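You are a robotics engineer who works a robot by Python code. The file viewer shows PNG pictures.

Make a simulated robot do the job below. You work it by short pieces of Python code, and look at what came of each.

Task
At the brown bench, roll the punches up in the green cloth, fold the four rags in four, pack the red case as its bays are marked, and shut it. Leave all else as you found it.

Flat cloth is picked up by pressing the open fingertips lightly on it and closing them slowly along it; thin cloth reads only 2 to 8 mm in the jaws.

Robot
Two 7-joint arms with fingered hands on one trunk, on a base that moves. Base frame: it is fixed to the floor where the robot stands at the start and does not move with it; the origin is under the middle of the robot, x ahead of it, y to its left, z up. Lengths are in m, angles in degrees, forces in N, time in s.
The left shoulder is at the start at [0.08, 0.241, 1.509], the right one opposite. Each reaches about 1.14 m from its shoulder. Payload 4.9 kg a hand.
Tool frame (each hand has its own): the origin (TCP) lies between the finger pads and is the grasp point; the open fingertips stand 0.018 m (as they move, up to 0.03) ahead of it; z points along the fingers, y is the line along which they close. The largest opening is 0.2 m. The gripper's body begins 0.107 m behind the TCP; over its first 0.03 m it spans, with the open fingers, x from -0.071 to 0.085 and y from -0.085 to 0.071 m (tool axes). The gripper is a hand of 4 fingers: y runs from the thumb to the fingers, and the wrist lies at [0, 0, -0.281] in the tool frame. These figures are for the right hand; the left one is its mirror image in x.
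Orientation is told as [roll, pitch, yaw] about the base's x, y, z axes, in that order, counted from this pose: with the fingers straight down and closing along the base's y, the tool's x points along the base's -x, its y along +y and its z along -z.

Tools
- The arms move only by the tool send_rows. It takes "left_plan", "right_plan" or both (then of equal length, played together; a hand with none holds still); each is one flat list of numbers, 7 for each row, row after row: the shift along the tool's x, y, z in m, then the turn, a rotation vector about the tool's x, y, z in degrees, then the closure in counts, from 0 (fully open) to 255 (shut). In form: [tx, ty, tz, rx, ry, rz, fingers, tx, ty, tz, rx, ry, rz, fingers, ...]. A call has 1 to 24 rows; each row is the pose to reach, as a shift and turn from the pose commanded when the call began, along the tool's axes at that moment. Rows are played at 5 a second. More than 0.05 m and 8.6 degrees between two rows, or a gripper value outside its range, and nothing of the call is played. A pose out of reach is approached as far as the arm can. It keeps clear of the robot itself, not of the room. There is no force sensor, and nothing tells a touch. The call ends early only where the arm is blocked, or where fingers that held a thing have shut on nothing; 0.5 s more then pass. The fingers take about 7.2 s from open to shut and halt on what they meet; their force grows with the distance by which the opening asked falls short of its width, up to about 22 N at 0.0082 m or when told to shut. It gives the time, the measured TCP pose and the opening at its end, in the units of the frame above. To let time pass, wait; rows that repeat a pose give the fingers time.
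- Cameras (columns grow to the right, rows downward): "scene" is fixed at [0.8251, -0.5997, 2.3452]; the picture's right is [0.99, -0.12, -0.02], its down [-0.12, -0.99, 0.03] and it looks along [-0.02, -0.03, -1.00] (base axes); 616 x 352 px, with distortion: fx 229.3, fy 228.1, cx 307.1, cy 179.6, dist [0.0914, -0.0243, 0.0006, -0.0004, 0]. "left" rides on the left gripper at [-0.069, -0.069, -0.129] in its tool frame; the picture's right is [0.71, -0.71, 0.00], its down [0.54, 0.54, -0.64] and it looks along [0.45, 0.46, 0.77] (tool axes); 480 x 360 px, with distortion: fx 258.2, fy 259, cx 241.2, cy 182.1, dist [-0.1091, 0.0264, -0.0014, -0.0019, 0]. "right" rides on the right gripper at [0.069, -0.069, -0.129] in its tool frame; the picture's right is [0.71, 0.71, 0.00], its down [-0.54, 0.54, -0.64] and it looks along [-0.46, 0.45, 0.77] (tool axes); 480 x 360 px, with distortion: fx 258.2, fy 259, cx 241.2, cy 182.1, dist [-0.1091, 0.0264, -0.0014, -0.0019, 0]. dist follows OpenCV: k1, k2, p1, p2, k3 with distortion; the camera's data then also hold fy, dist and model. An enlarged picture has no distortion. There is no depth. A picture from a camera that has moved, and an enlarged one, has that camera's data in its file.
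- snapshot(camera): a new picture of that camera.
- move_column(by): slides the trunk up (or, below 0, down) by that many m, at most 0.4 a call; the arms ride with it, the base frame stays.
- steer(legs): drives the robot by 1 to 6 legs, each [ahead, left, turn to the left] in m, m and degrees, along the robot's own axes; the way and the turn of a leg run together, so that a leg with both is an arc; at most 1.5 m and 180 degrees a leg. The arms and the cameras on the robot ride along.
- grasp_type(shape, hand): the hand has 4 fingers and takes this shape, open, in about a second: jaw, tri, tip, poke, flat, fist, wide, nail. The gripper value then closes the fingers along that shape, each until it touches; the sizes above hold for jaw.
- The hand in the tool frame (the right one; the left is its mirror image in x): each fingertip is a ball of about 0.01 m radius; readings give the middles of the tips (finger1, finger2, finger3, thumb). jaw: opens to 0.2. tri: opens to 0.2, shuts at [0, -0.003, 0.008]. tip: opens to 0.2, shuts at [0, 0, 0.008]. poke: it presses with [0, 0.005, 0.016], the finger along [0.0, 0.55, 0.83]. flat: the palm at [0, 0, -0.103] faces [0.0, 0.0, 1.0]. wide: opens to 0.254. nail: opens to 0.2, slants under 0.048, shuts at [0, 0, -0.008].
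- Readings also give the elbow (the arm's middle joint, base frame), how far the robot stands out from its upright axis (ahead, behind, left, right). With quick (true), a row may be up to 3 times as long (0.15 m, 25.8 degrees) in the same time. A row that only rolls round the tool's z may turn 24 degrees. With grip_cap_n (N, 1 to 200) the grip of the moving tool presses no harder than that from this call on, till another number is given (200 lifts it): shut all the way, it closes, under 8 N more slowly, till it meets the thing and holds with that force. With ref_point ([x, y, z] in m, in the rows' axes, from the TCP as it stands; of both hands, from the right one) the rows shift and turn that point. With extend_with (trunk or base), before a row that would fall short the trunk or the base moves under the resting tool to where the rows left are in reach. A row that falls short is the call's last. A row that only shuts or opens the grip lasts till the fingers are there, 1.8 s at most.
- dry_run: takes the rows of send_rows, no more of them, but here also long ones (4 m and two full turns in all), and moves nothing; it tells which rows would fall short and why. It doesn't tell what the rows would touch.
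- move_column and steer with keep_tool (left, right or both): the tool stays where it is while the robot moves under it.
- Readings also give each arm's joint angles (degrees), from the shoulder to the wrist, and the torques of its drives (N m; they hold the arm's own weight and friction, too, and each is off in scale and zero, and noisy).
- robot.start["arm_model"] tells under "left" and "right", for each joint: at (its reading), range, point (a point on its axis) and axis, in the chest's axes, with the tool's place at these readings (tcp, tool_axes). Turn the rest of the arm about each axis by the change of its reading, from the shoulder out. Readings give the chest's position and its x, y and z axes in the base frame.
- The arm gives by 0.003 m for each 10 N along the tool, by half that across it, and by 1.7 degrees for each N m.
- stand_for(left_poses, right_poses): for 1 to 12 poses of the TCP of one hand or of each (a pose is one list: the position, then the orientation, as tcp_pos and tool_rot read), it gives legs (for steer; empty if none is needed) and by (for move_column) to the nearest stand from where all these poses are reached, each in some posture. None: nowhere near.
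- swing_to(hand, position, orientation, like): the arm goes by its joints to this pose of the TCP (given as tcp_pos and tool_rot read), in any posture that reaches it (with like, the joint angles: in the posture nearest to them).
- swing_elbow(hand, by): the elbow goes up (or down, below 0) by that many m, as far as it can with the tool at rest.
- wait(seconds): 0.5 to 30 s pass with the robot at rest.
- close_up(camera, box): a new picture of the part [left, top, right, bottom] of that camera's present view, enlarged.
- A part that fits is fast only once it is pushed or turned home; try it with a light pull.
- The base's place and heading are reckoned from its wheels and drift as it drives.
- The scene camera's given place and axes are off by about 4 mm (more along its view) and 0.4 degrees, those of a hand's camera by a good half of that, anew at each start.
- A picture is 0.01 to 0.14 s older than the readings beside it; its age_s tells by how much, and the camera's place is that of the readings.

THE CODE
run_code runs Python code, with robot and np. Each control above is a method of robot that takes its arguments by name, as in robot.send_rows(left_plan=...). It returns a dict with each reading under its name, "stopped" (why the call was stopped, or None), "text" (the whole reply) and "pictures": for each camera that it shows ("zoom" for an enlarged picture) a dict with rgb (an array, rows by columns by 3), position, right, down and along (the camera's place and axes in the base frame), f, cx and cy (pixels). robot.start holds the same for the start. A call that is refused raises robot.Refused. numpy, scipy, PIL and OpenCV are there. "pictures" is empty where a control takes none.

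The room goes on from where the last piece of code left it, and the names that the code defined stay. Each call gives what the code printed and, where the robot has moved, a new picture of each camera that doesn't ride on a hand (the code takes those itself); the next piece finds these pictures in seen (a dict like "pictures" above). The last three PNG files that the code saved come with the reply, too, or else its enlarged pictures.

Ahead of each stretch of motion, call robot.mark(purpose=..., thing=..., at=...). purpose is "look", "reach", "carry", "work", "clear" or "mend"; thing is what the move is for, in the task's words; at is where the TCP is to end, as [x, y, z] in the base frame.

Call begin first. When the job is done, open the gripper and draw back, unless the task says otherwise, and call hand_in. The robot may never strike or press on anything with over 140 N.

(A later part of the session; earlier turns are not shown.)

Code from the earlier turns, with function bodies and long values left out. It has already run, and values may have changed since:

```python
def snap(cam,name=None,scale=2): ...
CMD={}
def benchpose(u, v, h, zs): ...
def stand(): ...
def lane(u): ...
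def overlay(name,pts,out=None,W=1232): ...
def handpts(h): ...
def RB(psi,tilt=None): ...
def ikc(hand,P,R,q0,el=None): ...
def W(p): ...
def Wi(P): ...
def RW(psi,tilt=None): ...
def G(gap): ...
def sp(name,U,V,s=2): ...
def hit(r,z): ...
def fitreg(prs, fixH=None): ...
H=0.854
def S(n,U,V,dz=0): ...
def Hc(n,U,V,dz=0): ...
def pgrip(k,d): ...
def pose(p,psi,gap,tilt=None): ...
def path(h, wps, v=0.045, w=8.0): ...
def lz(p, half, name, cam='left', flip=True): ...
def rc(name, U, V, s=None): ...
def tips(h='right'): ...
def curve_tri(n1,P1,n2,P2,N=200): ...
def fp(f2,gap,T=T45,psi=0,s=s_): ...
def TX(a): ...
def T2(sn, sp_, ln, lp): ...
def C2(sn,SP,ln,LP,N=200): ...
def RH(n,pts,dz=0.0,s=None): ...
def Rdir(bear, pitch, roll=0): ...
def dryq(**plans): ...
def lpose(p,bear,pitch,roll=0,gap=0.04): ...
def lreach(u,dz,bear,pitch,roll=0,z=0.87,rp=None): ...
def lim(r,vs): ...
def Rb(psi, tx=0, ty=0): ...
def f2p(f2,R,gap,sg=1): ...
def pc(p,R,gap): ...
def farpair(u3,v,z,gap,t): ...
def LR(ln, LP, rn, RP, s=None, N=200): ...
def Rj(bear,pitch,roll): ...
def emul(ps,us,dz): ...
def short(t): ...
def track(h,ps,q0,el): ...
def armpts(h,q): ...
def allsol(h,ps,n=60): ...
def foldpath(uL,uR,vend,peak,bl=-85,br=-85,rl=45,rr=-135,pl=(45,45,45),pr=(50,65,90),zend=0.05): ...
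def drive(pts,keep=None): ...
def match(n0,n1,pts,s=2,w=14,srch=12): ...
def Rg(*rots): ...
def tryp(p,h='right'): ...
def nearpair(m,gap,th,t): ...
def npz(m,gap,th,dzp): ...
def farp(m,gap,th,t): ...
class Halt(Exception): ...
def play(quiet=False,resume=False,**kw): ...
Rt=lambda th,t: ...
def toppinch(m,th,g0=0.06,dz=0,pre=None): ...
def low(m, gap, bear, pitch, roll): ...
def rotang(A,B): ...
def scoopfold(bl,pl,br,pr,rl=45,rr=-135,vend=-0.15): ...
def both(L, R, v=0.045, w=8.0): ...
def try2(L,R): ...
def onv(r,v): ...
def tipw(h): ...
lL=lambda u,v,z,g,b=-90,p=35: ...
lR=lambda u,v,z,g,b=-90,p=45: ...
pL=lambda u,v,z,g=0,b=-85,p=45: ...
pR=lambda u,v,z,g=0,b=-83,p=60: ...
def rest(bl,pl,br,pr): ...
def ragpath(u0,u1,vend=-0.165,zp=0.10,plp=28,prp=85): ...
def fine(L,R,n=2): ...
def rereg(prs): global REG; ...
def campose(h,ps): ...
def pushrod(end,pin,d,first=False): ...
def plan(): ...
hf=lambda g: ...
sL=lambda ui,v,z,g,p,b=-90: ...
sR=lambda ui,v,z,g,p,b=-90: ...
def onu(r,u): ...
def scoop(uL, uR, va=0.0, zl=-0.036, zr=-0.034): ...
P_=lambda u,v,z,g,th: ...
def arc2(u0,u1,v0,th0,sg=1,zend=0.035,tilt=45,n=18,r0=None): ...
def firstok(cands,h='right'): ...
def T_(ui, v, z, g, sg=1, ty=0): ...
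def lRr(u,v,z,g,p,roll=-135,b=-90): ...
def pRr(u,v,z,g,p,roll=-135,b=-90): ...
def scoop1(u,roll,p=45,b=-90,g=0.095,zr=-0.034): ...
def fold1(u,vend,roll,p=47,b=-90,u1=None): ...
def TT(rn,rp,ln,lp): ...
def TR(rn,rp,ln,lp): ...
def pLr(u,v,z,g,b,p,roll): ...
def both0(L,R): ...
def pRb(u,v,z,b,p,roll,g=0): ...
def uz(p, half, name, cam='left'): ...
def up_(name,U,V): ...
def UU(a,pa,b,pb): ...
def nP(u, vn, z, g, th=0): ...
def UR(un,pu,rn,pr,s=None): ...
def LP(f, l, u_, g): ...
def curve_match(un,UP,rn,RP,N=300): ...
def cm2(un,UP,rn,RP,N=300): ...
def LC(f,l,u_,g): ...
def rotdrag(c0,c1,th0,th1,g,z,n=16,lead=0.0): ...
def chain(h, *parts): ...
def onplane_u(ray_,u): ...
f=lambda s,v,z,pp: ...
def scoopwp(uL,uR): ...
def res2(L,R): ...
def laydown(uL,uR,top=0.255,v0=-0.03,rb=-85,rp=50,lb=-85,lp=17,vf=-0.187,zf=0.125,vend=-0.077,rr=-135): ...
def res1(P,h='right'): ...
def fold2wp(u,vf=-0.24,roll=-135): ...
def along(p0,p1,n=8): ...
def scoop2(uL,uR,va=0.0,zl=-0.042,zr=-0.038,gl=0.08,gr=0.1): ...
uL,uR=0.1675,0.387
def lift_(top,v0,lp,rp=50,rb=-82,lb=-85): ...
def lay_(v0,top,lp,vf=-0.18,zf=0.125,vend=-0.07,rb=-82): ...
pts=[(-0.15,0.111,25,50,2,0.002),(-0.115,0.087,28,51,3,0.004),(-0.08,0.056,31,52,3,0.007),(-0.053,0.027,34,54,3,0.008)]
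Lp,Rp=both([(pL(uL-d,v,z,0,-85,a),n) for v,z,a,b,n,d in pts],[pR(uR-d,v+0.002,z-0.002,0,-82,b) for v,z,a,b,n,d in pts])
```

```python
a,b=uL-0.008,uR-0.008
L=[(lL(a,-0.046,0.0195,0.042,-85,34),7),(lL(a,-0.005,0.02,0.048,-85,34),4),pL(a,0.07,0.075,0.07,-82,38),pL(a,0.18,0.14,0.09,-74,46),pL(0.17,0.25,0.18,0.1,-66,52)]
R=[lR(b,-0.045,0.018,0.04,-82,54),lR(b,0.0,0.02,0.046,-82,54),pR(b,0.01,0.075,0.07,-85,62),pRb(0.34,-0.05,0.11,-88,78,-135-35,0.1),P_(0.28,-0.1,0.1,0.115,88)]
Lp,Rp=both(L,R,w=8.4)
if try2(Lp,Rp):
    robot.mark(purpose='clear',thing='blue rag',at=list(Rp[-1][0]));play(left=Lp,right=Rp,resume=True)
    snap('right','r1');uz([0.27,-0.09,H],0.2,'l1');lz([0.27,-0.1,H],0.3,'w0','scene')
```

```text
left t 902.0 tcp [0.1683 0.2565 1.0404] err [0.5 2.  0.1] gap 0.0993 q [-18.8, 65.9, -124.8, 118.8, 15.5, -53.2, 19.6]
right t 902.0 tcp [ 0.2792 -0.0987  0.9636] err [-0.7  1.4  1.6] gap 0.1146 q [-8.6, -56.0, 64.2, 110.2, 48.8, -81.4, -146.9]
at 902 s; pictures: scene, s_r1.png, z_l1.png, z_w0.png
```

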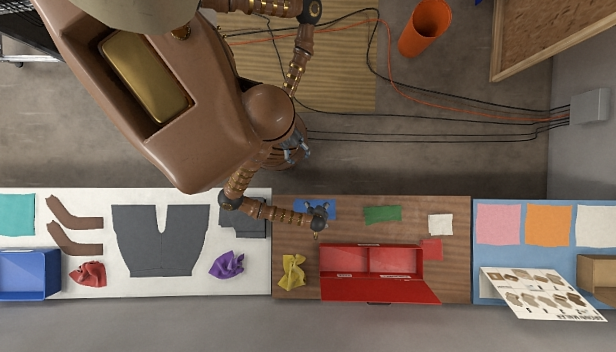

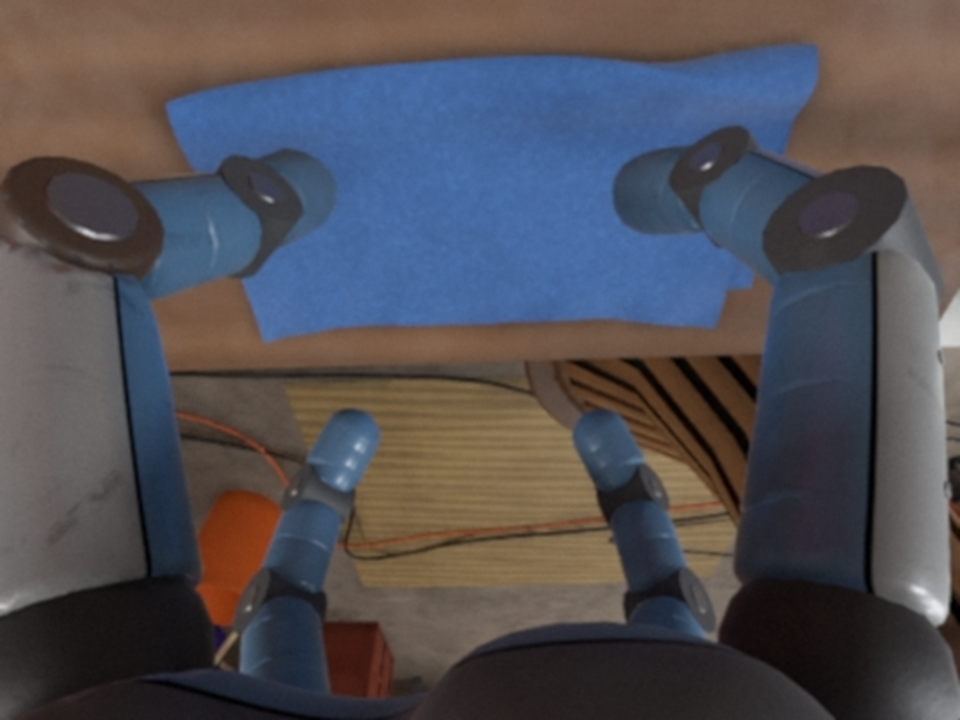

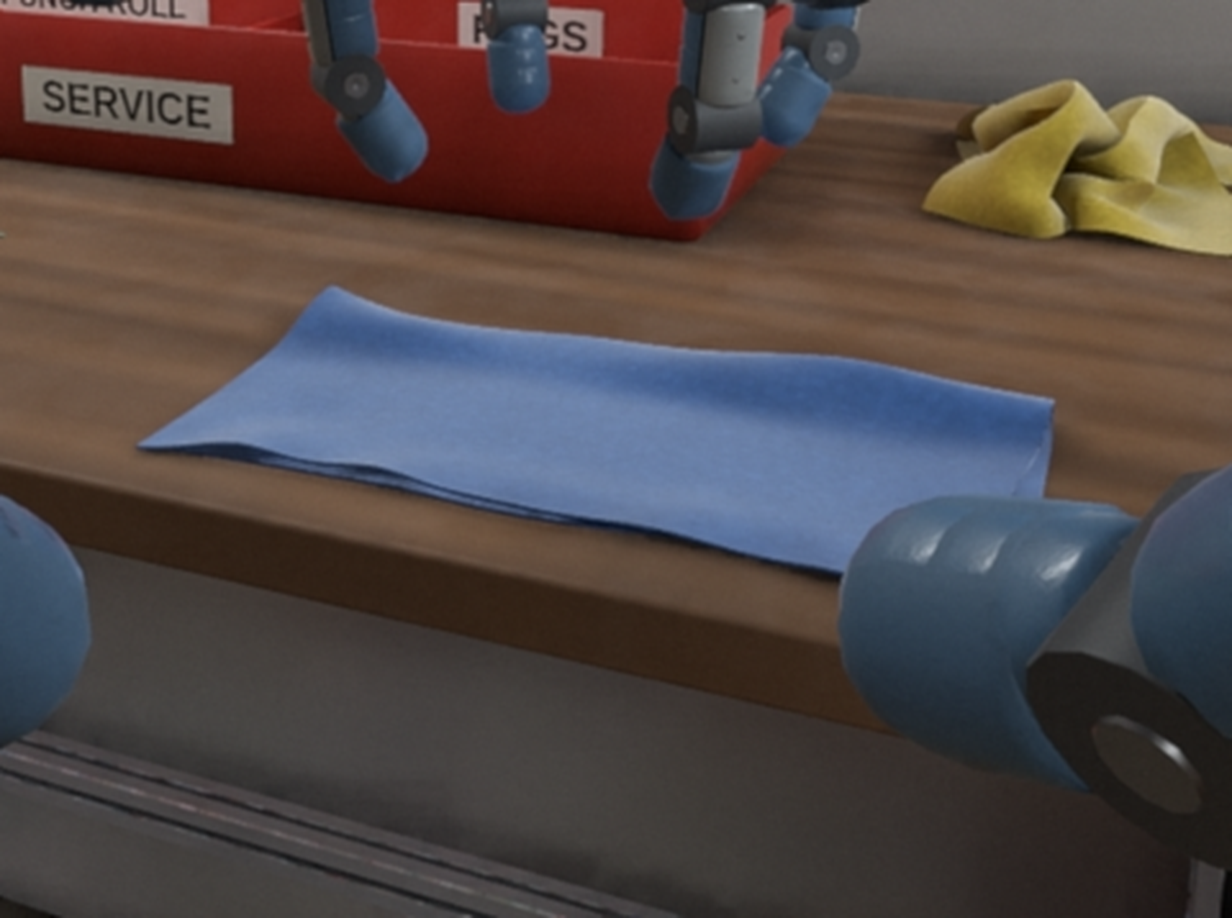

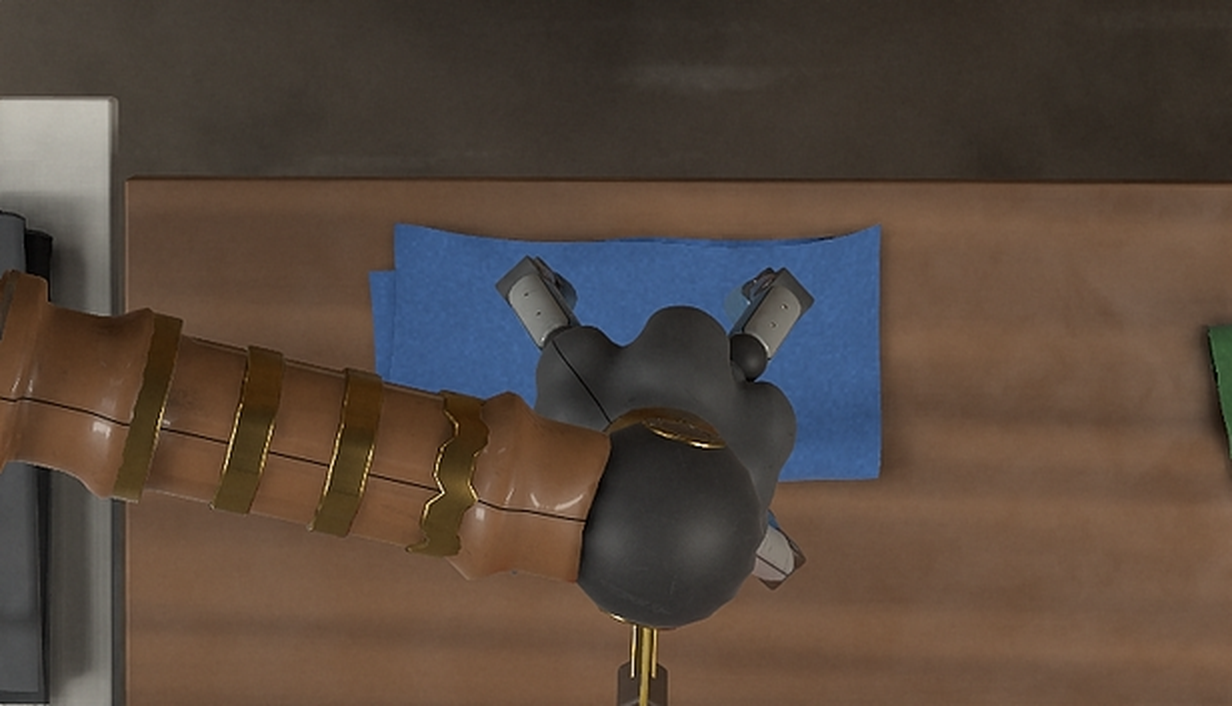

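```python
def rotdrag2(c0,c1,th0,th1,g,z,n=16,rlead=0.0):
    out=[]
    for s in np.arange(1,n+1)/n:
        c=np.array(c0)+(np.array(c1)-np.array(c0))*s;sr=min(1,s*(1+rlead))
        out.append(P_(c[0],c[1],z,g,th0+(th1-th0)*sr))
    return out
c0=(0.272,-0.089);c1=(0.512,-0.105);g=0.102;z=0.0072
p=path('right',[(P_(*c0,0.03,g,90.5),3),(P_(*c0,0.013,g,90.5),2),(P_(*c0,z,g,90.5),2)])
p2=rotdrag2(c0,c1,90.5,0,g,z,20,0.25)
if tryp(p+p2):
    robot.mark(purpose='reach',thing='blue rag',at=list(p[-1][0]))
    play(right=p,grip_cap_n=12);print(tipw('right'))
    robot.mark(purpose='work',thing='blue rag',at=list(p2[-1][0]))
    play(right=p2);print(tipw('right'))
    snap('right','r1');uz([0.5,-0.08,H],0.2,'l1');lz([0.45,-0.1,H],0.3,'w0','scene')
```

```text
right t 903.8 tcp [ 0.2717 -0.0871  0.8711] err [-0.1  1.9  1.9] gap 0.1014 q [-8.9, -51.9, 57.8, 100.4, 44.1, -72.2, -151.5]
[[ 0.2298 -0.1307  0.0088]
 [ 0.2287 -0.0447  0.0091]
 [ 0.3136 -0.045   0.0091]
 [ 0.3157 -0.1298  0.0092]]
right t 908.2 tcp [ 0.512  -0.1023  0.8715] err [0.4 2.7 2.3] gap 0.1014 q [-47.6, -30.9, 101.4, 78.6, 30.2, -85.6, -66.8]
[[ 0.4691 -0.0597  0.0087]
 [ 0.5544 -0.0597  0.0097]
 [ 0.5547 -0.146   0.0098]
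 [ 0.4689 -0.1458  0.0094]]
at 908 s; pictures: scene, s_r1.png, z_l1.png, z_w0.png
```

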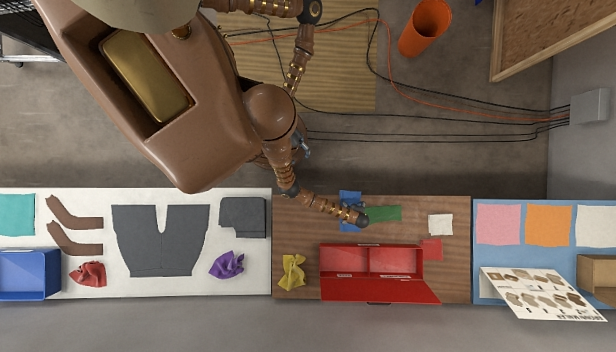

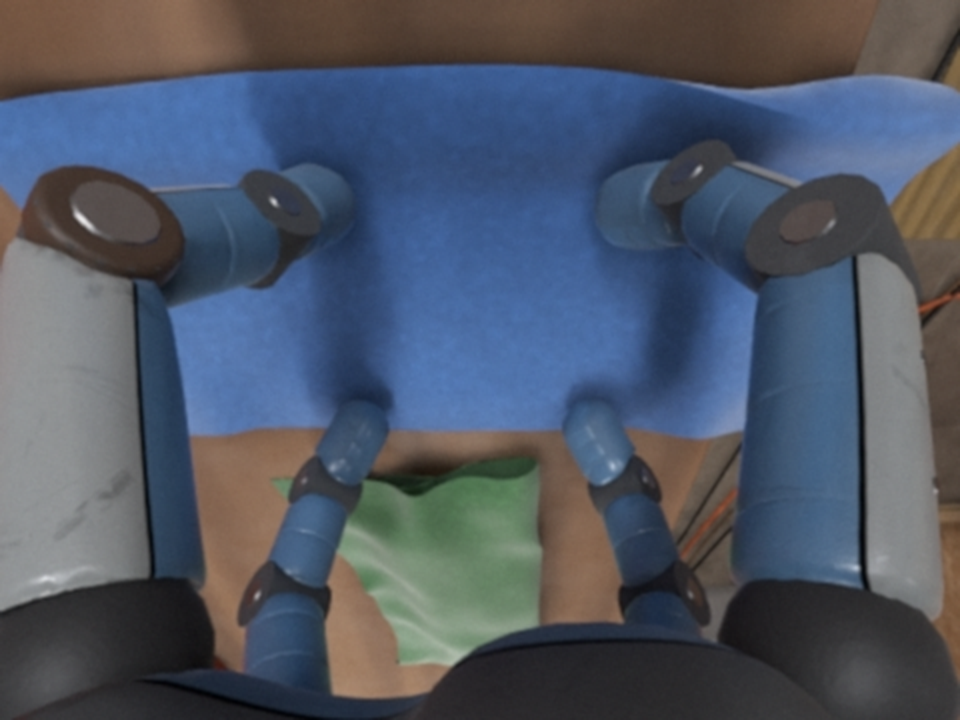

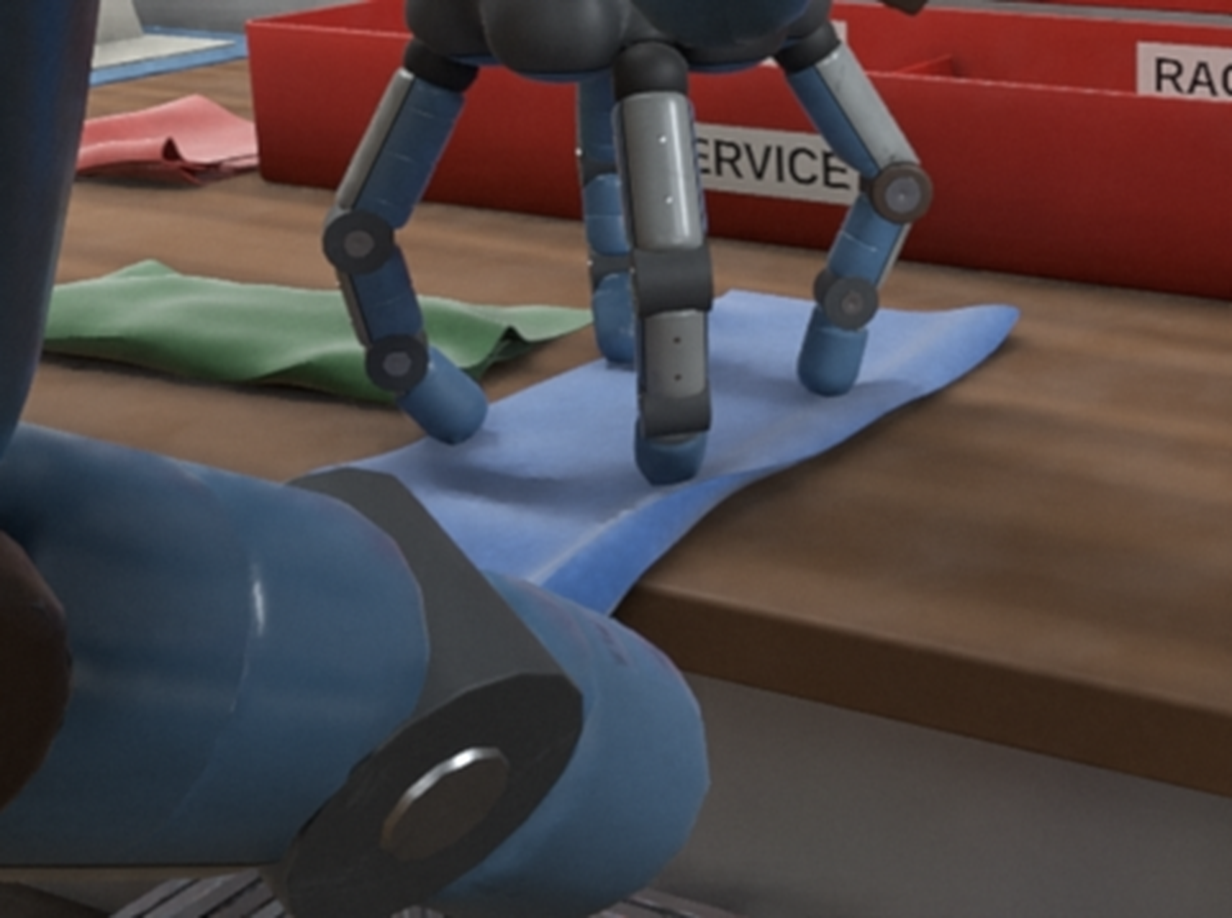

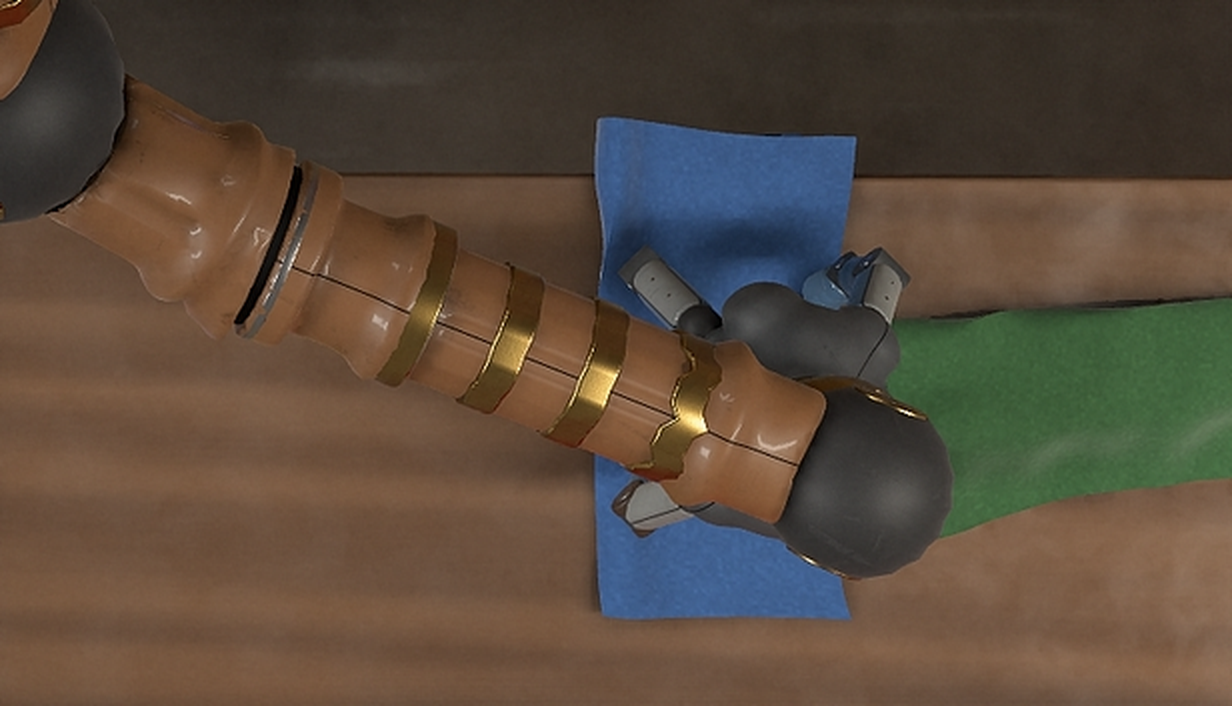

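```python
for q in [(598,119),(856,137),(603,617),(850,619),(730,130)]:print(q,S('w0',*q).round(4))
u=0.508;roll=-135
p=path('right',[(P_(0.512,-0.103,0.04,0.102,0),2),pRr(u,-0.02,0.075,0.102,75,roll),pRr(u,0.055,0.04,0.102,54,roll)])
if tryp(p):
    robot.mark(purpose='reach',thing='blue rag',at=list(p[-1][0]));play(right=p)
    lz([0.51,0.015,H-0.015],0.12,'r2','right',False);uz([0.5,-0.0,H],0.12,'l2');lz([0.45,-0.1,H],0.3,'w0','scene')
```

```text
(598, 119) [0.4348 0.0305 0.854 ]
(856, 137) [0.5744 0.0211 0.854 ]
(603, 617) [ 0.4392 -0.2419  0.854 ]
(850, 619) [ 0.5736 -0.2423  0.854 ]
(730, 130) [0.5063 0.0247 0.854 ]
right t 910.4 tcp [0.5082 0.0618 0.9014] err [0.5 2.1 0.9] gap 0.1017 q [-33.2, -23.1, 58.4, 101.2, -16.0, -96.0, -33.7]
at 910 s; pictures: scene, z_r2.png, z_l2.png, z_w0.png
```

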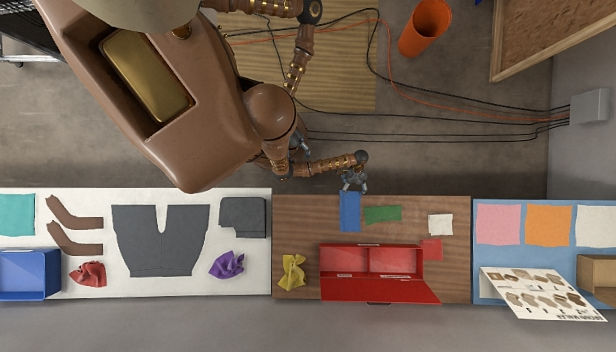

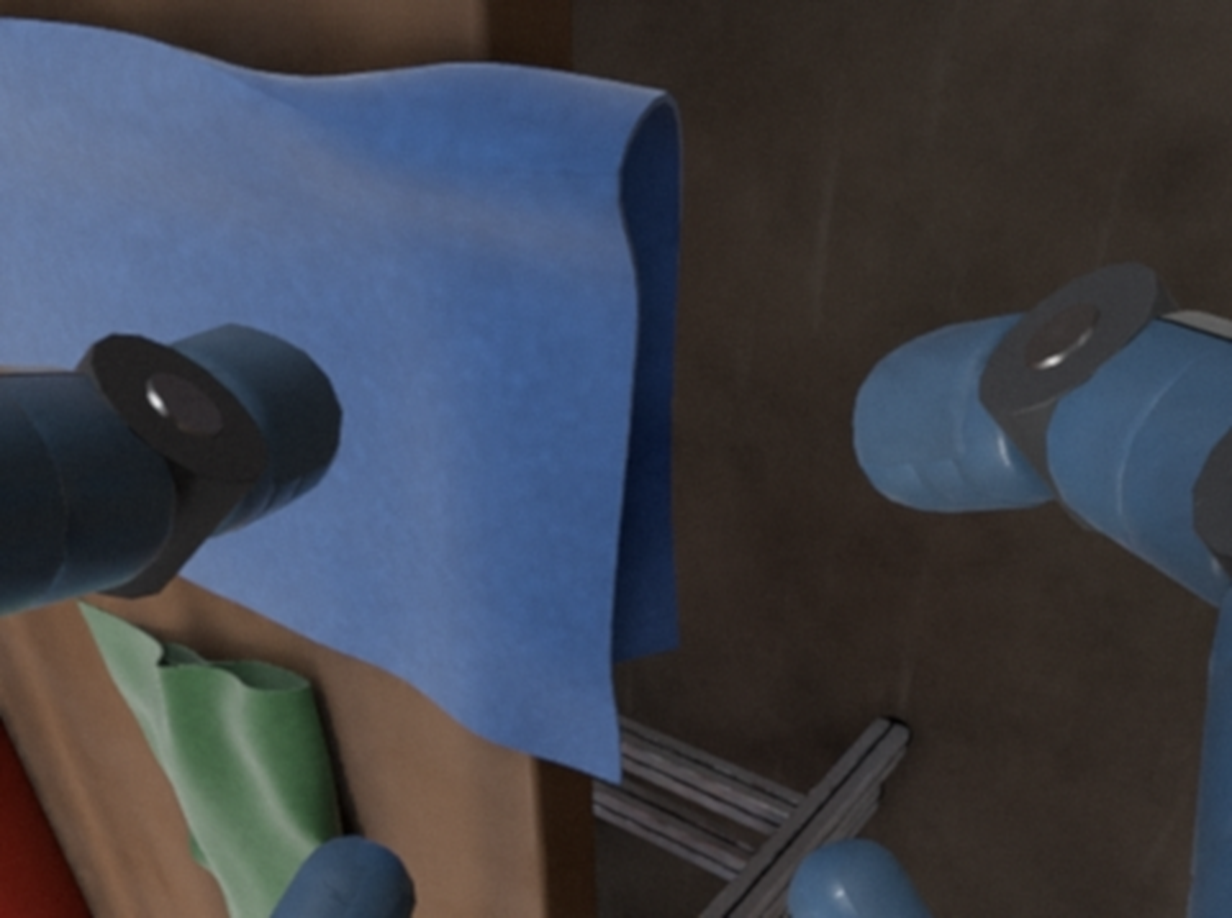

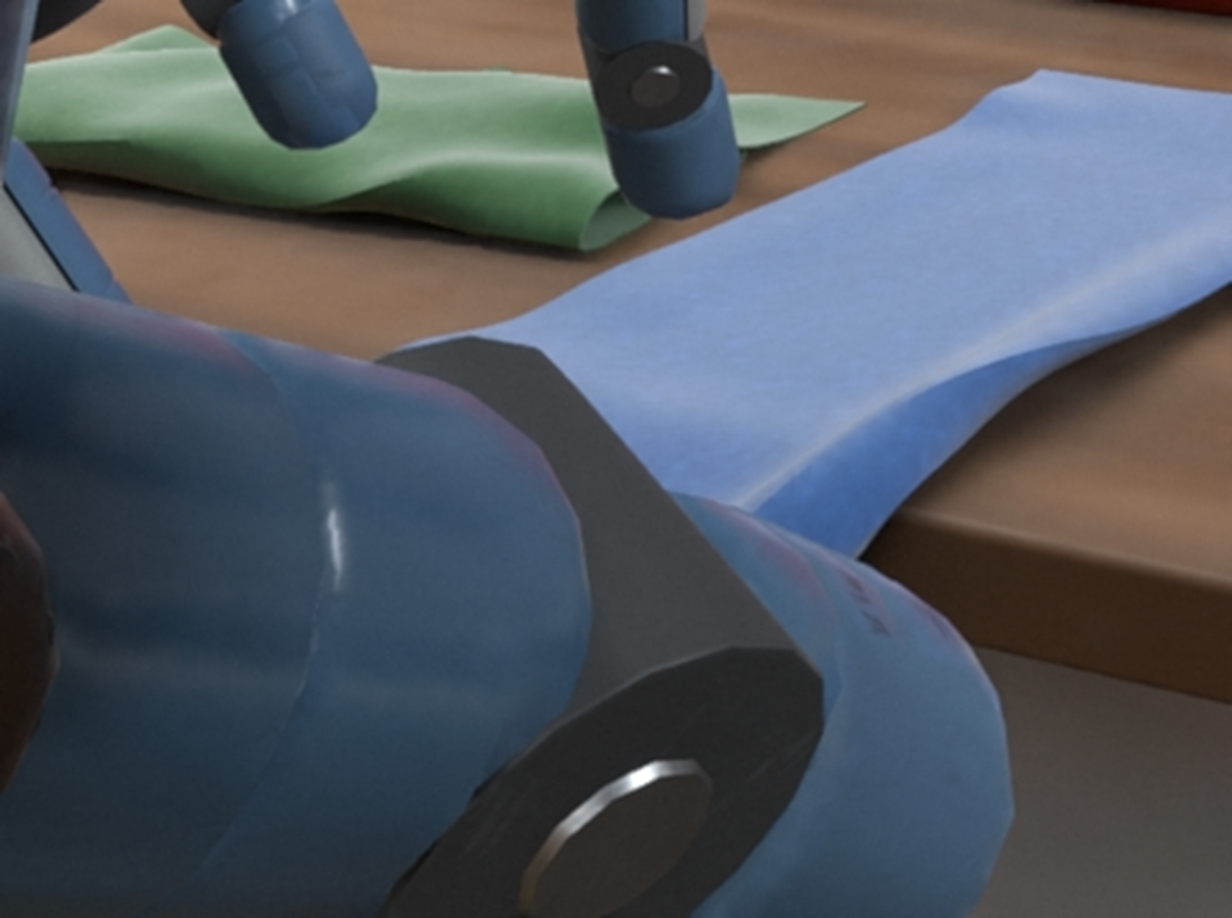

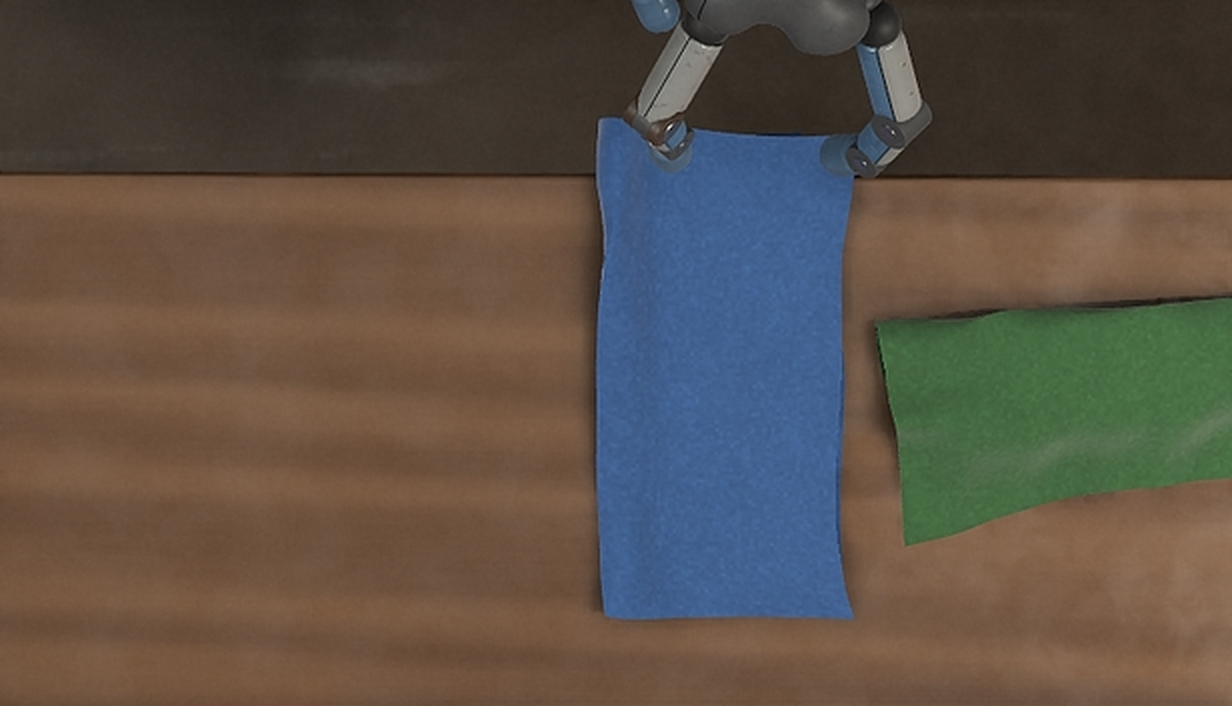

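```python
for u_ in(0.545,0.55,0.555):print(onu(rc('r2',678,648),u_).round(4))
for v_ in(0.018,0.022,0.026):print(onv(rc('r2',678,300),v_).round(4),onv(rc('r2',670,500),v_).round(4))
print(onu(rc('r2',620,781),0.574).round(4));RH('r2',[(482,20),(530,800),(570,20,-0.026),(595,850,-0.026)])
```

```text
[ 0.545   0.0298 -0.0203]
[ 0.55    0.0259 -0.0266]
[ 0.555   0.0219 -0.0328]
[ 0.4767  0.018  -0.0342] [ 0.5184  0.018  -0.0334]
[ 0.4745  0.022  -0.0281] [ 0.5147  0.022  -0.0273]
[ 0.4722  0.026  -0.022 ] [ 0.5111  0.026  -0.0213]
[ 0.574   0.0261 -0.0037]
(482, 20) [0.4296 0.0033]
(530, 800) [0.5903 0.0012]
(570, 20, -0.026) [ 0.4321 -0.0002]
(595, 850, -0.026) [0.6286 0.0009]
at 910 s; pictures: none, as the robot has not moved
```

```python
u=0.503
f1=lambda v,z,gg,pp:lRr(u,v,z,gg,pp,roll)
wp=[(f1(0.055,-0.042,0.113,44),3),(f1(0.03,-0.042,0.113,44),2),(f1(0.0098,-0.042,0.113,44),2),(f1(0.0105,-0.024,0.098,45),3),(f1(0.0108,-0.002,0.066,46),6),(f1(0.01,0.009,0.036,46),5),(f1(0.006,0.0125,0,48),8)]
p=path('right',wp)
if tryp(p):
    robot.mark(purpose='reach',thing='blue rag',at=list(p[-1][0]));play(right=p,grip_cap_n=12,resume=True)
    snap('right','r1');lz([0.45,-0.1,H],0.3,'w0','scene');print(tipw('right'))
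```

```text
right t 918.0 tcp [0.5025 0.008  0.8781] err [-0.3  1.7  1.2] gap 0.0 q [-33.7, -24.2, 59.7, 94.6, -20.6, -90.5, -32.6]
[[ 0.4958  0.0094  0.0081]
 [ 0.509   0.0065  0.0092]
 [ 0.5084 -0.0076  0.0236]
 [ 0.4937 -0.0057  0.0215]]
at 918 s; pictures: scene, s_r1.png, z_w0.png
```

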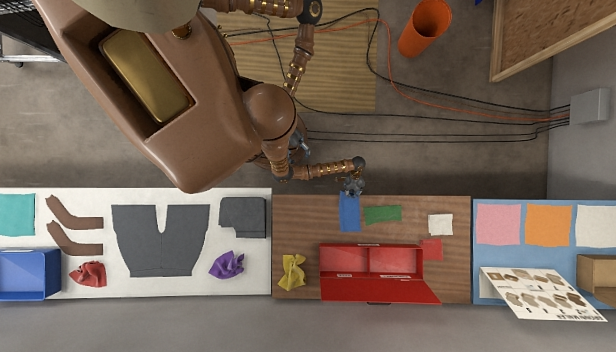

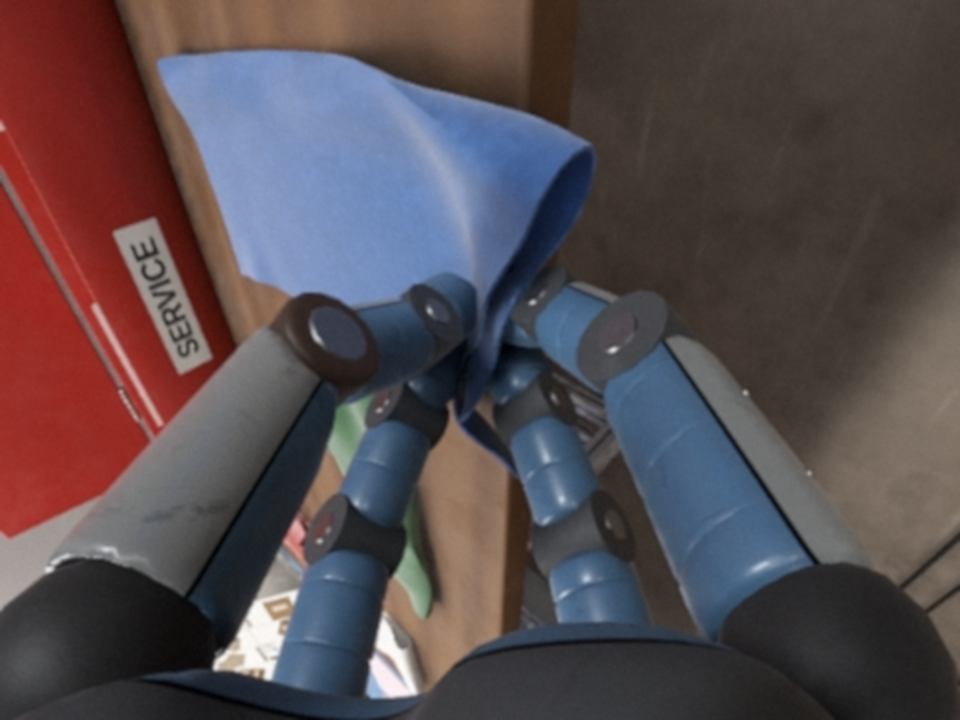

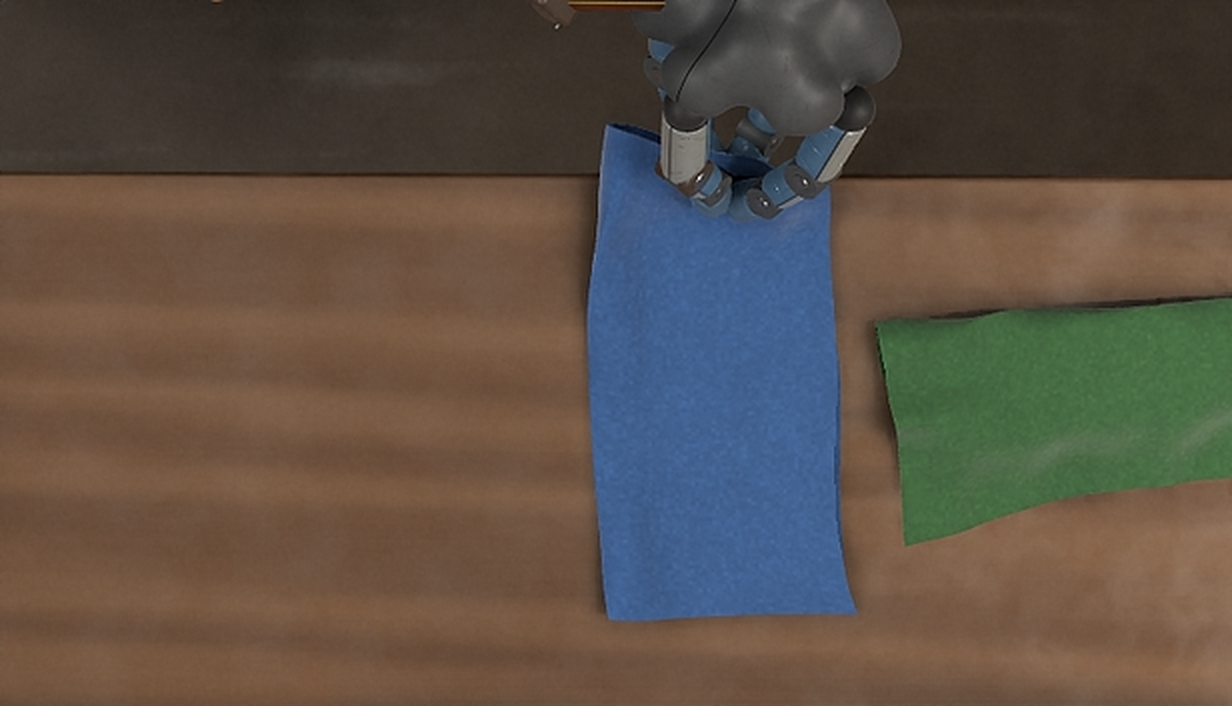

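```python
f=lambda s,v,z,pp:pRr(0.503+0.003*s,v,z,0,pp,roll)
wp=[(f(0,0.038,0.032,52),3),(f(0.15,0.014,0.074,68),3),(f(0.4,-0.035,0.096,82),3),(f(0.65,-0.09,0.094,93),3),(f(0.85,-0.133,0.07,101),3)]
p=path('right',wp)
if tryp(path('right',wp+[f(1,-0.16,0.03,114)])):
    robot.mark(purpose='work',thing='blue rag',at=list(f(1,-0.16,0.03,114)[0]));play(right=p,resume=True)
    snap('right','r1');uz([0.5,-0.12,H+0.02],0.14,'l1');lz([0.45,-0.1,H],0.3,'w0','scene')
```

```text
right t 921.5 tcp [ 0.5058 -0.1334  0.933 ] err [0.4 1.1 1.1] gap 0.0 q [-51.0, -38.3, 108.3, 74.5, 45.9, -93.6, -71.6]
at 922 s; pictures: scene, s_r1.png, z_l1.png, z_w0.png
```

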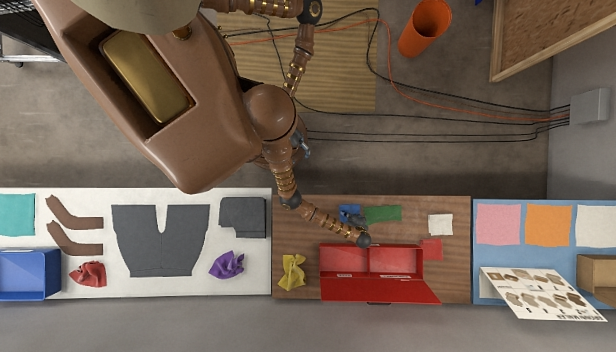

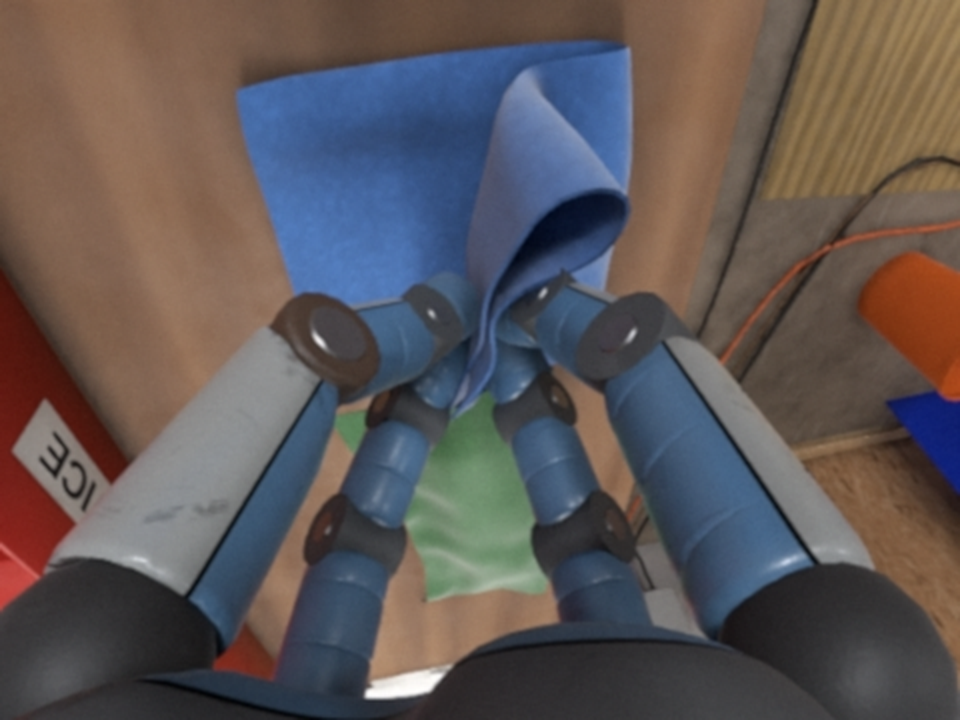

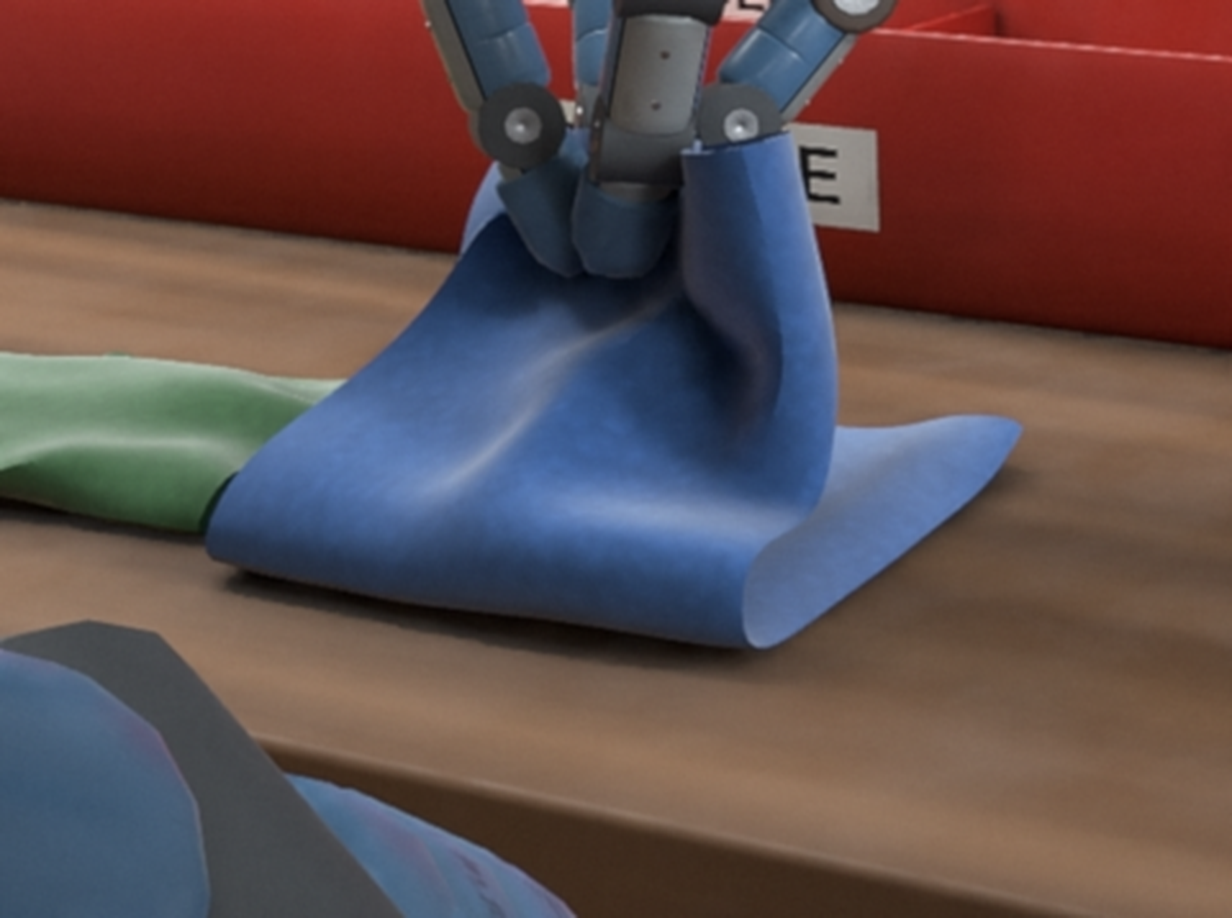

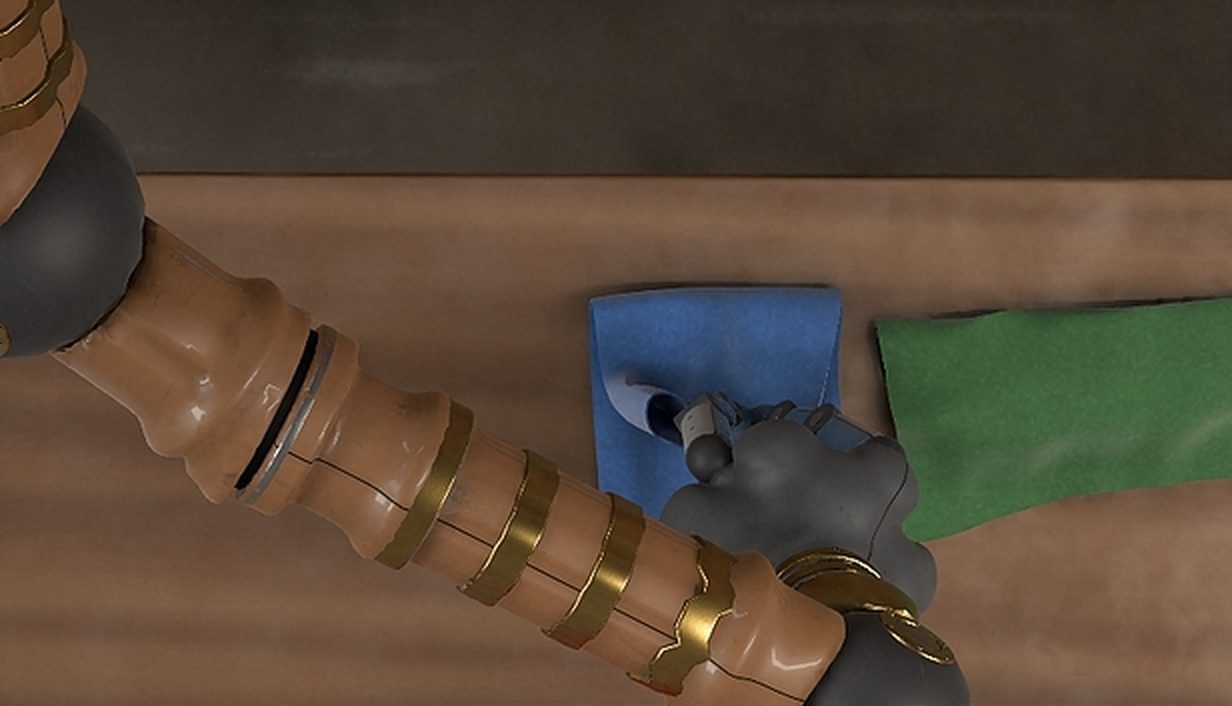

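```python
RH('r1',[(237,92,0.008),(292,300,0.002),(628,48,0.008)],0,2)
p=firstok([[(f(0.95,-0.156,0.05,pp-7),2),(f(1,-0.168,0.03,pp),2)] for pp in (124,120,116,113,110)])
robot.mark(purpose='work',thing='blue rag',at=list(p[-1][0]));play(right=p,resume=True)
snap('right','r1');uz([0.5,-0.14,H+0.02],0.12,'l1');print(CMD['right'][1][:,2])
```

```text
(237, 92, 0.008) [ 0.442  -0.2024]
(292, 300, 0.002) [ 0.5287 -0.2031]
(628, 48, 0.008) [ 0.433 -0.064]
['right hand would fall short: row 4 (row 4: the arm is stretched; short by 0.009 m and 3.0 degrees; the last pose is in reach with the trunk moved by -'] right hand would fall short: row 4 (row 4: the arm is stretched; short by 0.009 m and 3.0 degrees; the last pose is in reach with the trunk moved by -0.05 m; with extend_with the robot looks for a place from which the rows are in reach)
cand 1 4
right t 923.5 tcp [ 0.5072 -0.1728  0.8917] err [ 1.1 -0.9  0.8] gap 0.0 q [-77.3, -53.1, 122.6, 17.0, 67.6, -87.2, -100.8]
[ 0.0579  0.4966 -0.866 ]
at 924 s; pictures: scene, s_r1.png, z_l1.png
```

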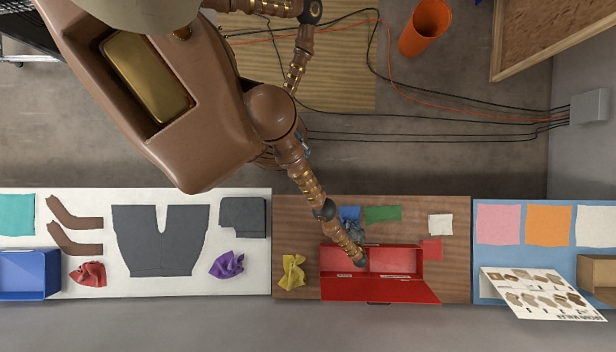

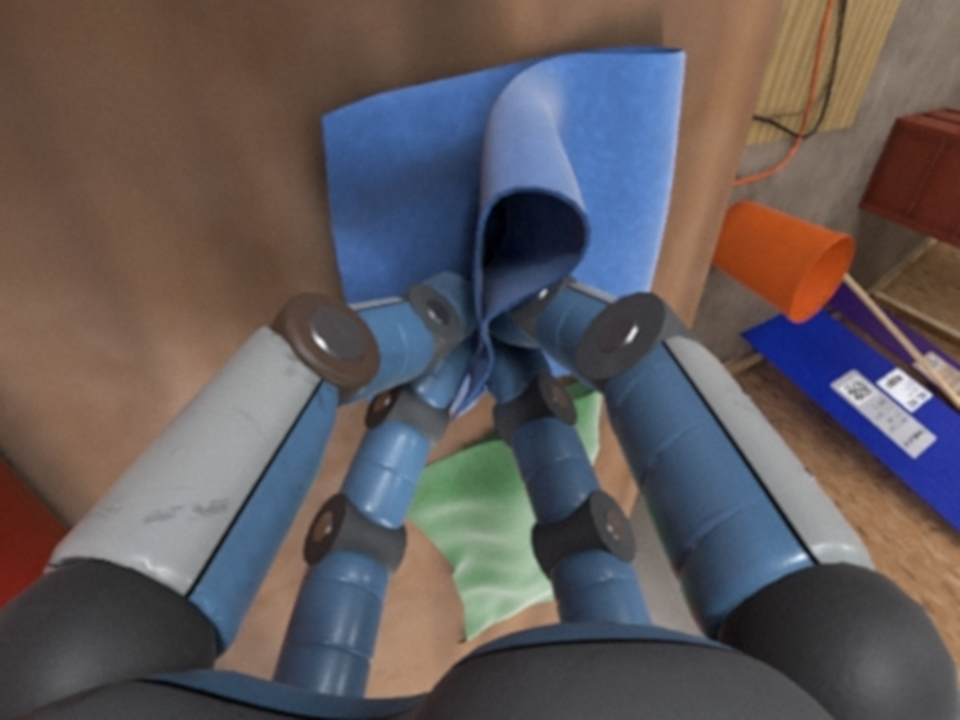

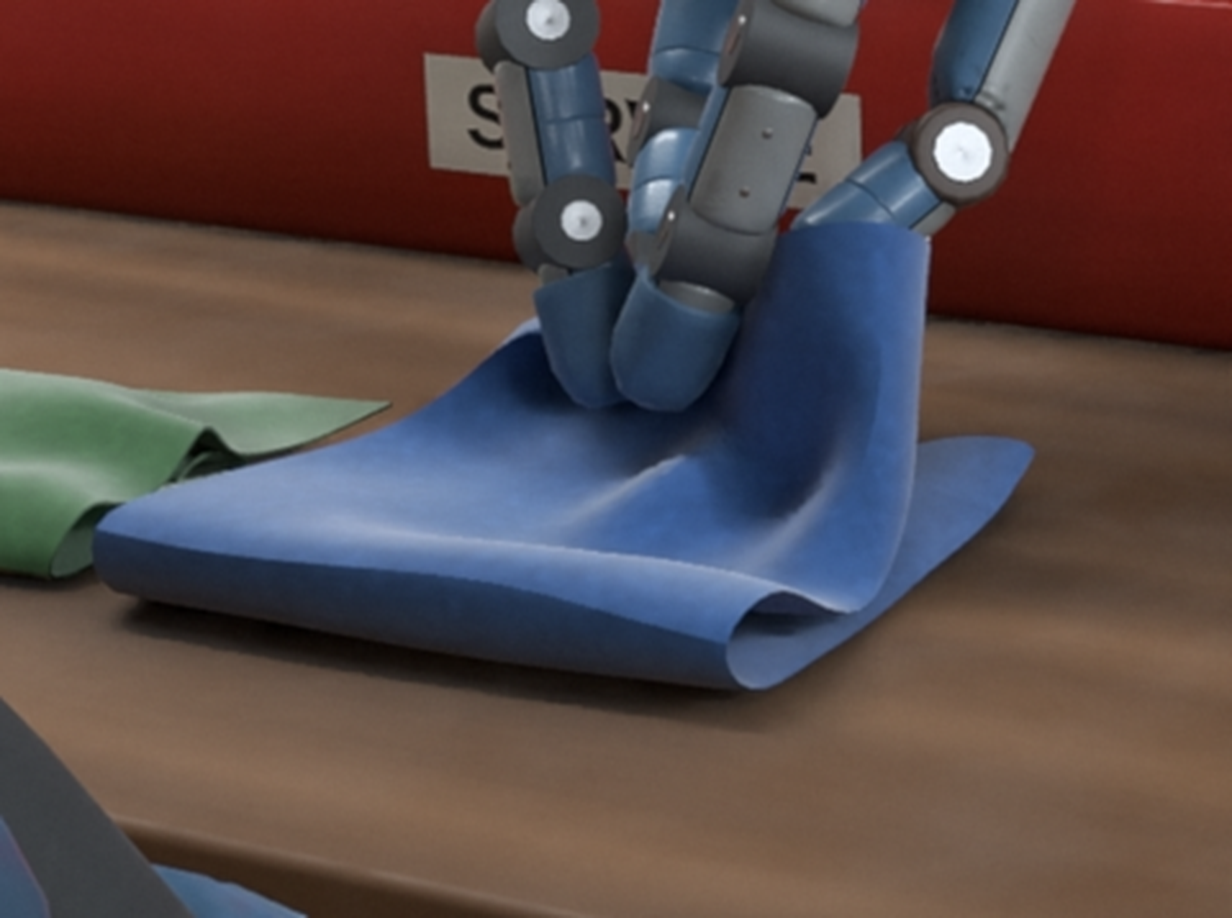

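```python
u=0.505
p=path('right',[(lRr(u,-0.165,0.034,0.035,110,roll),5),(lRr(u,-0.172,0.031,0.074,96,roll),6)])
if tryp(p):
    robot.mark(purpose='clear',thing='blue rag',at=list(p[-1][0]));play(right=p,resume=True)
    snap('right','r1');uz([0.5,-0.14,H+0.02],0.12,'l1')
```

```text
right t 926.5 tcp [ 0.5051 -0.2045  0.8919] err [0.3 1.1 2.4] gap 0.0735 q [-56.4, -42.6, 109.2, 59.8, 45.7, -82.7, -77.4]
at 926 s; pictures: scene, s_r1.png, z_l1.png
```

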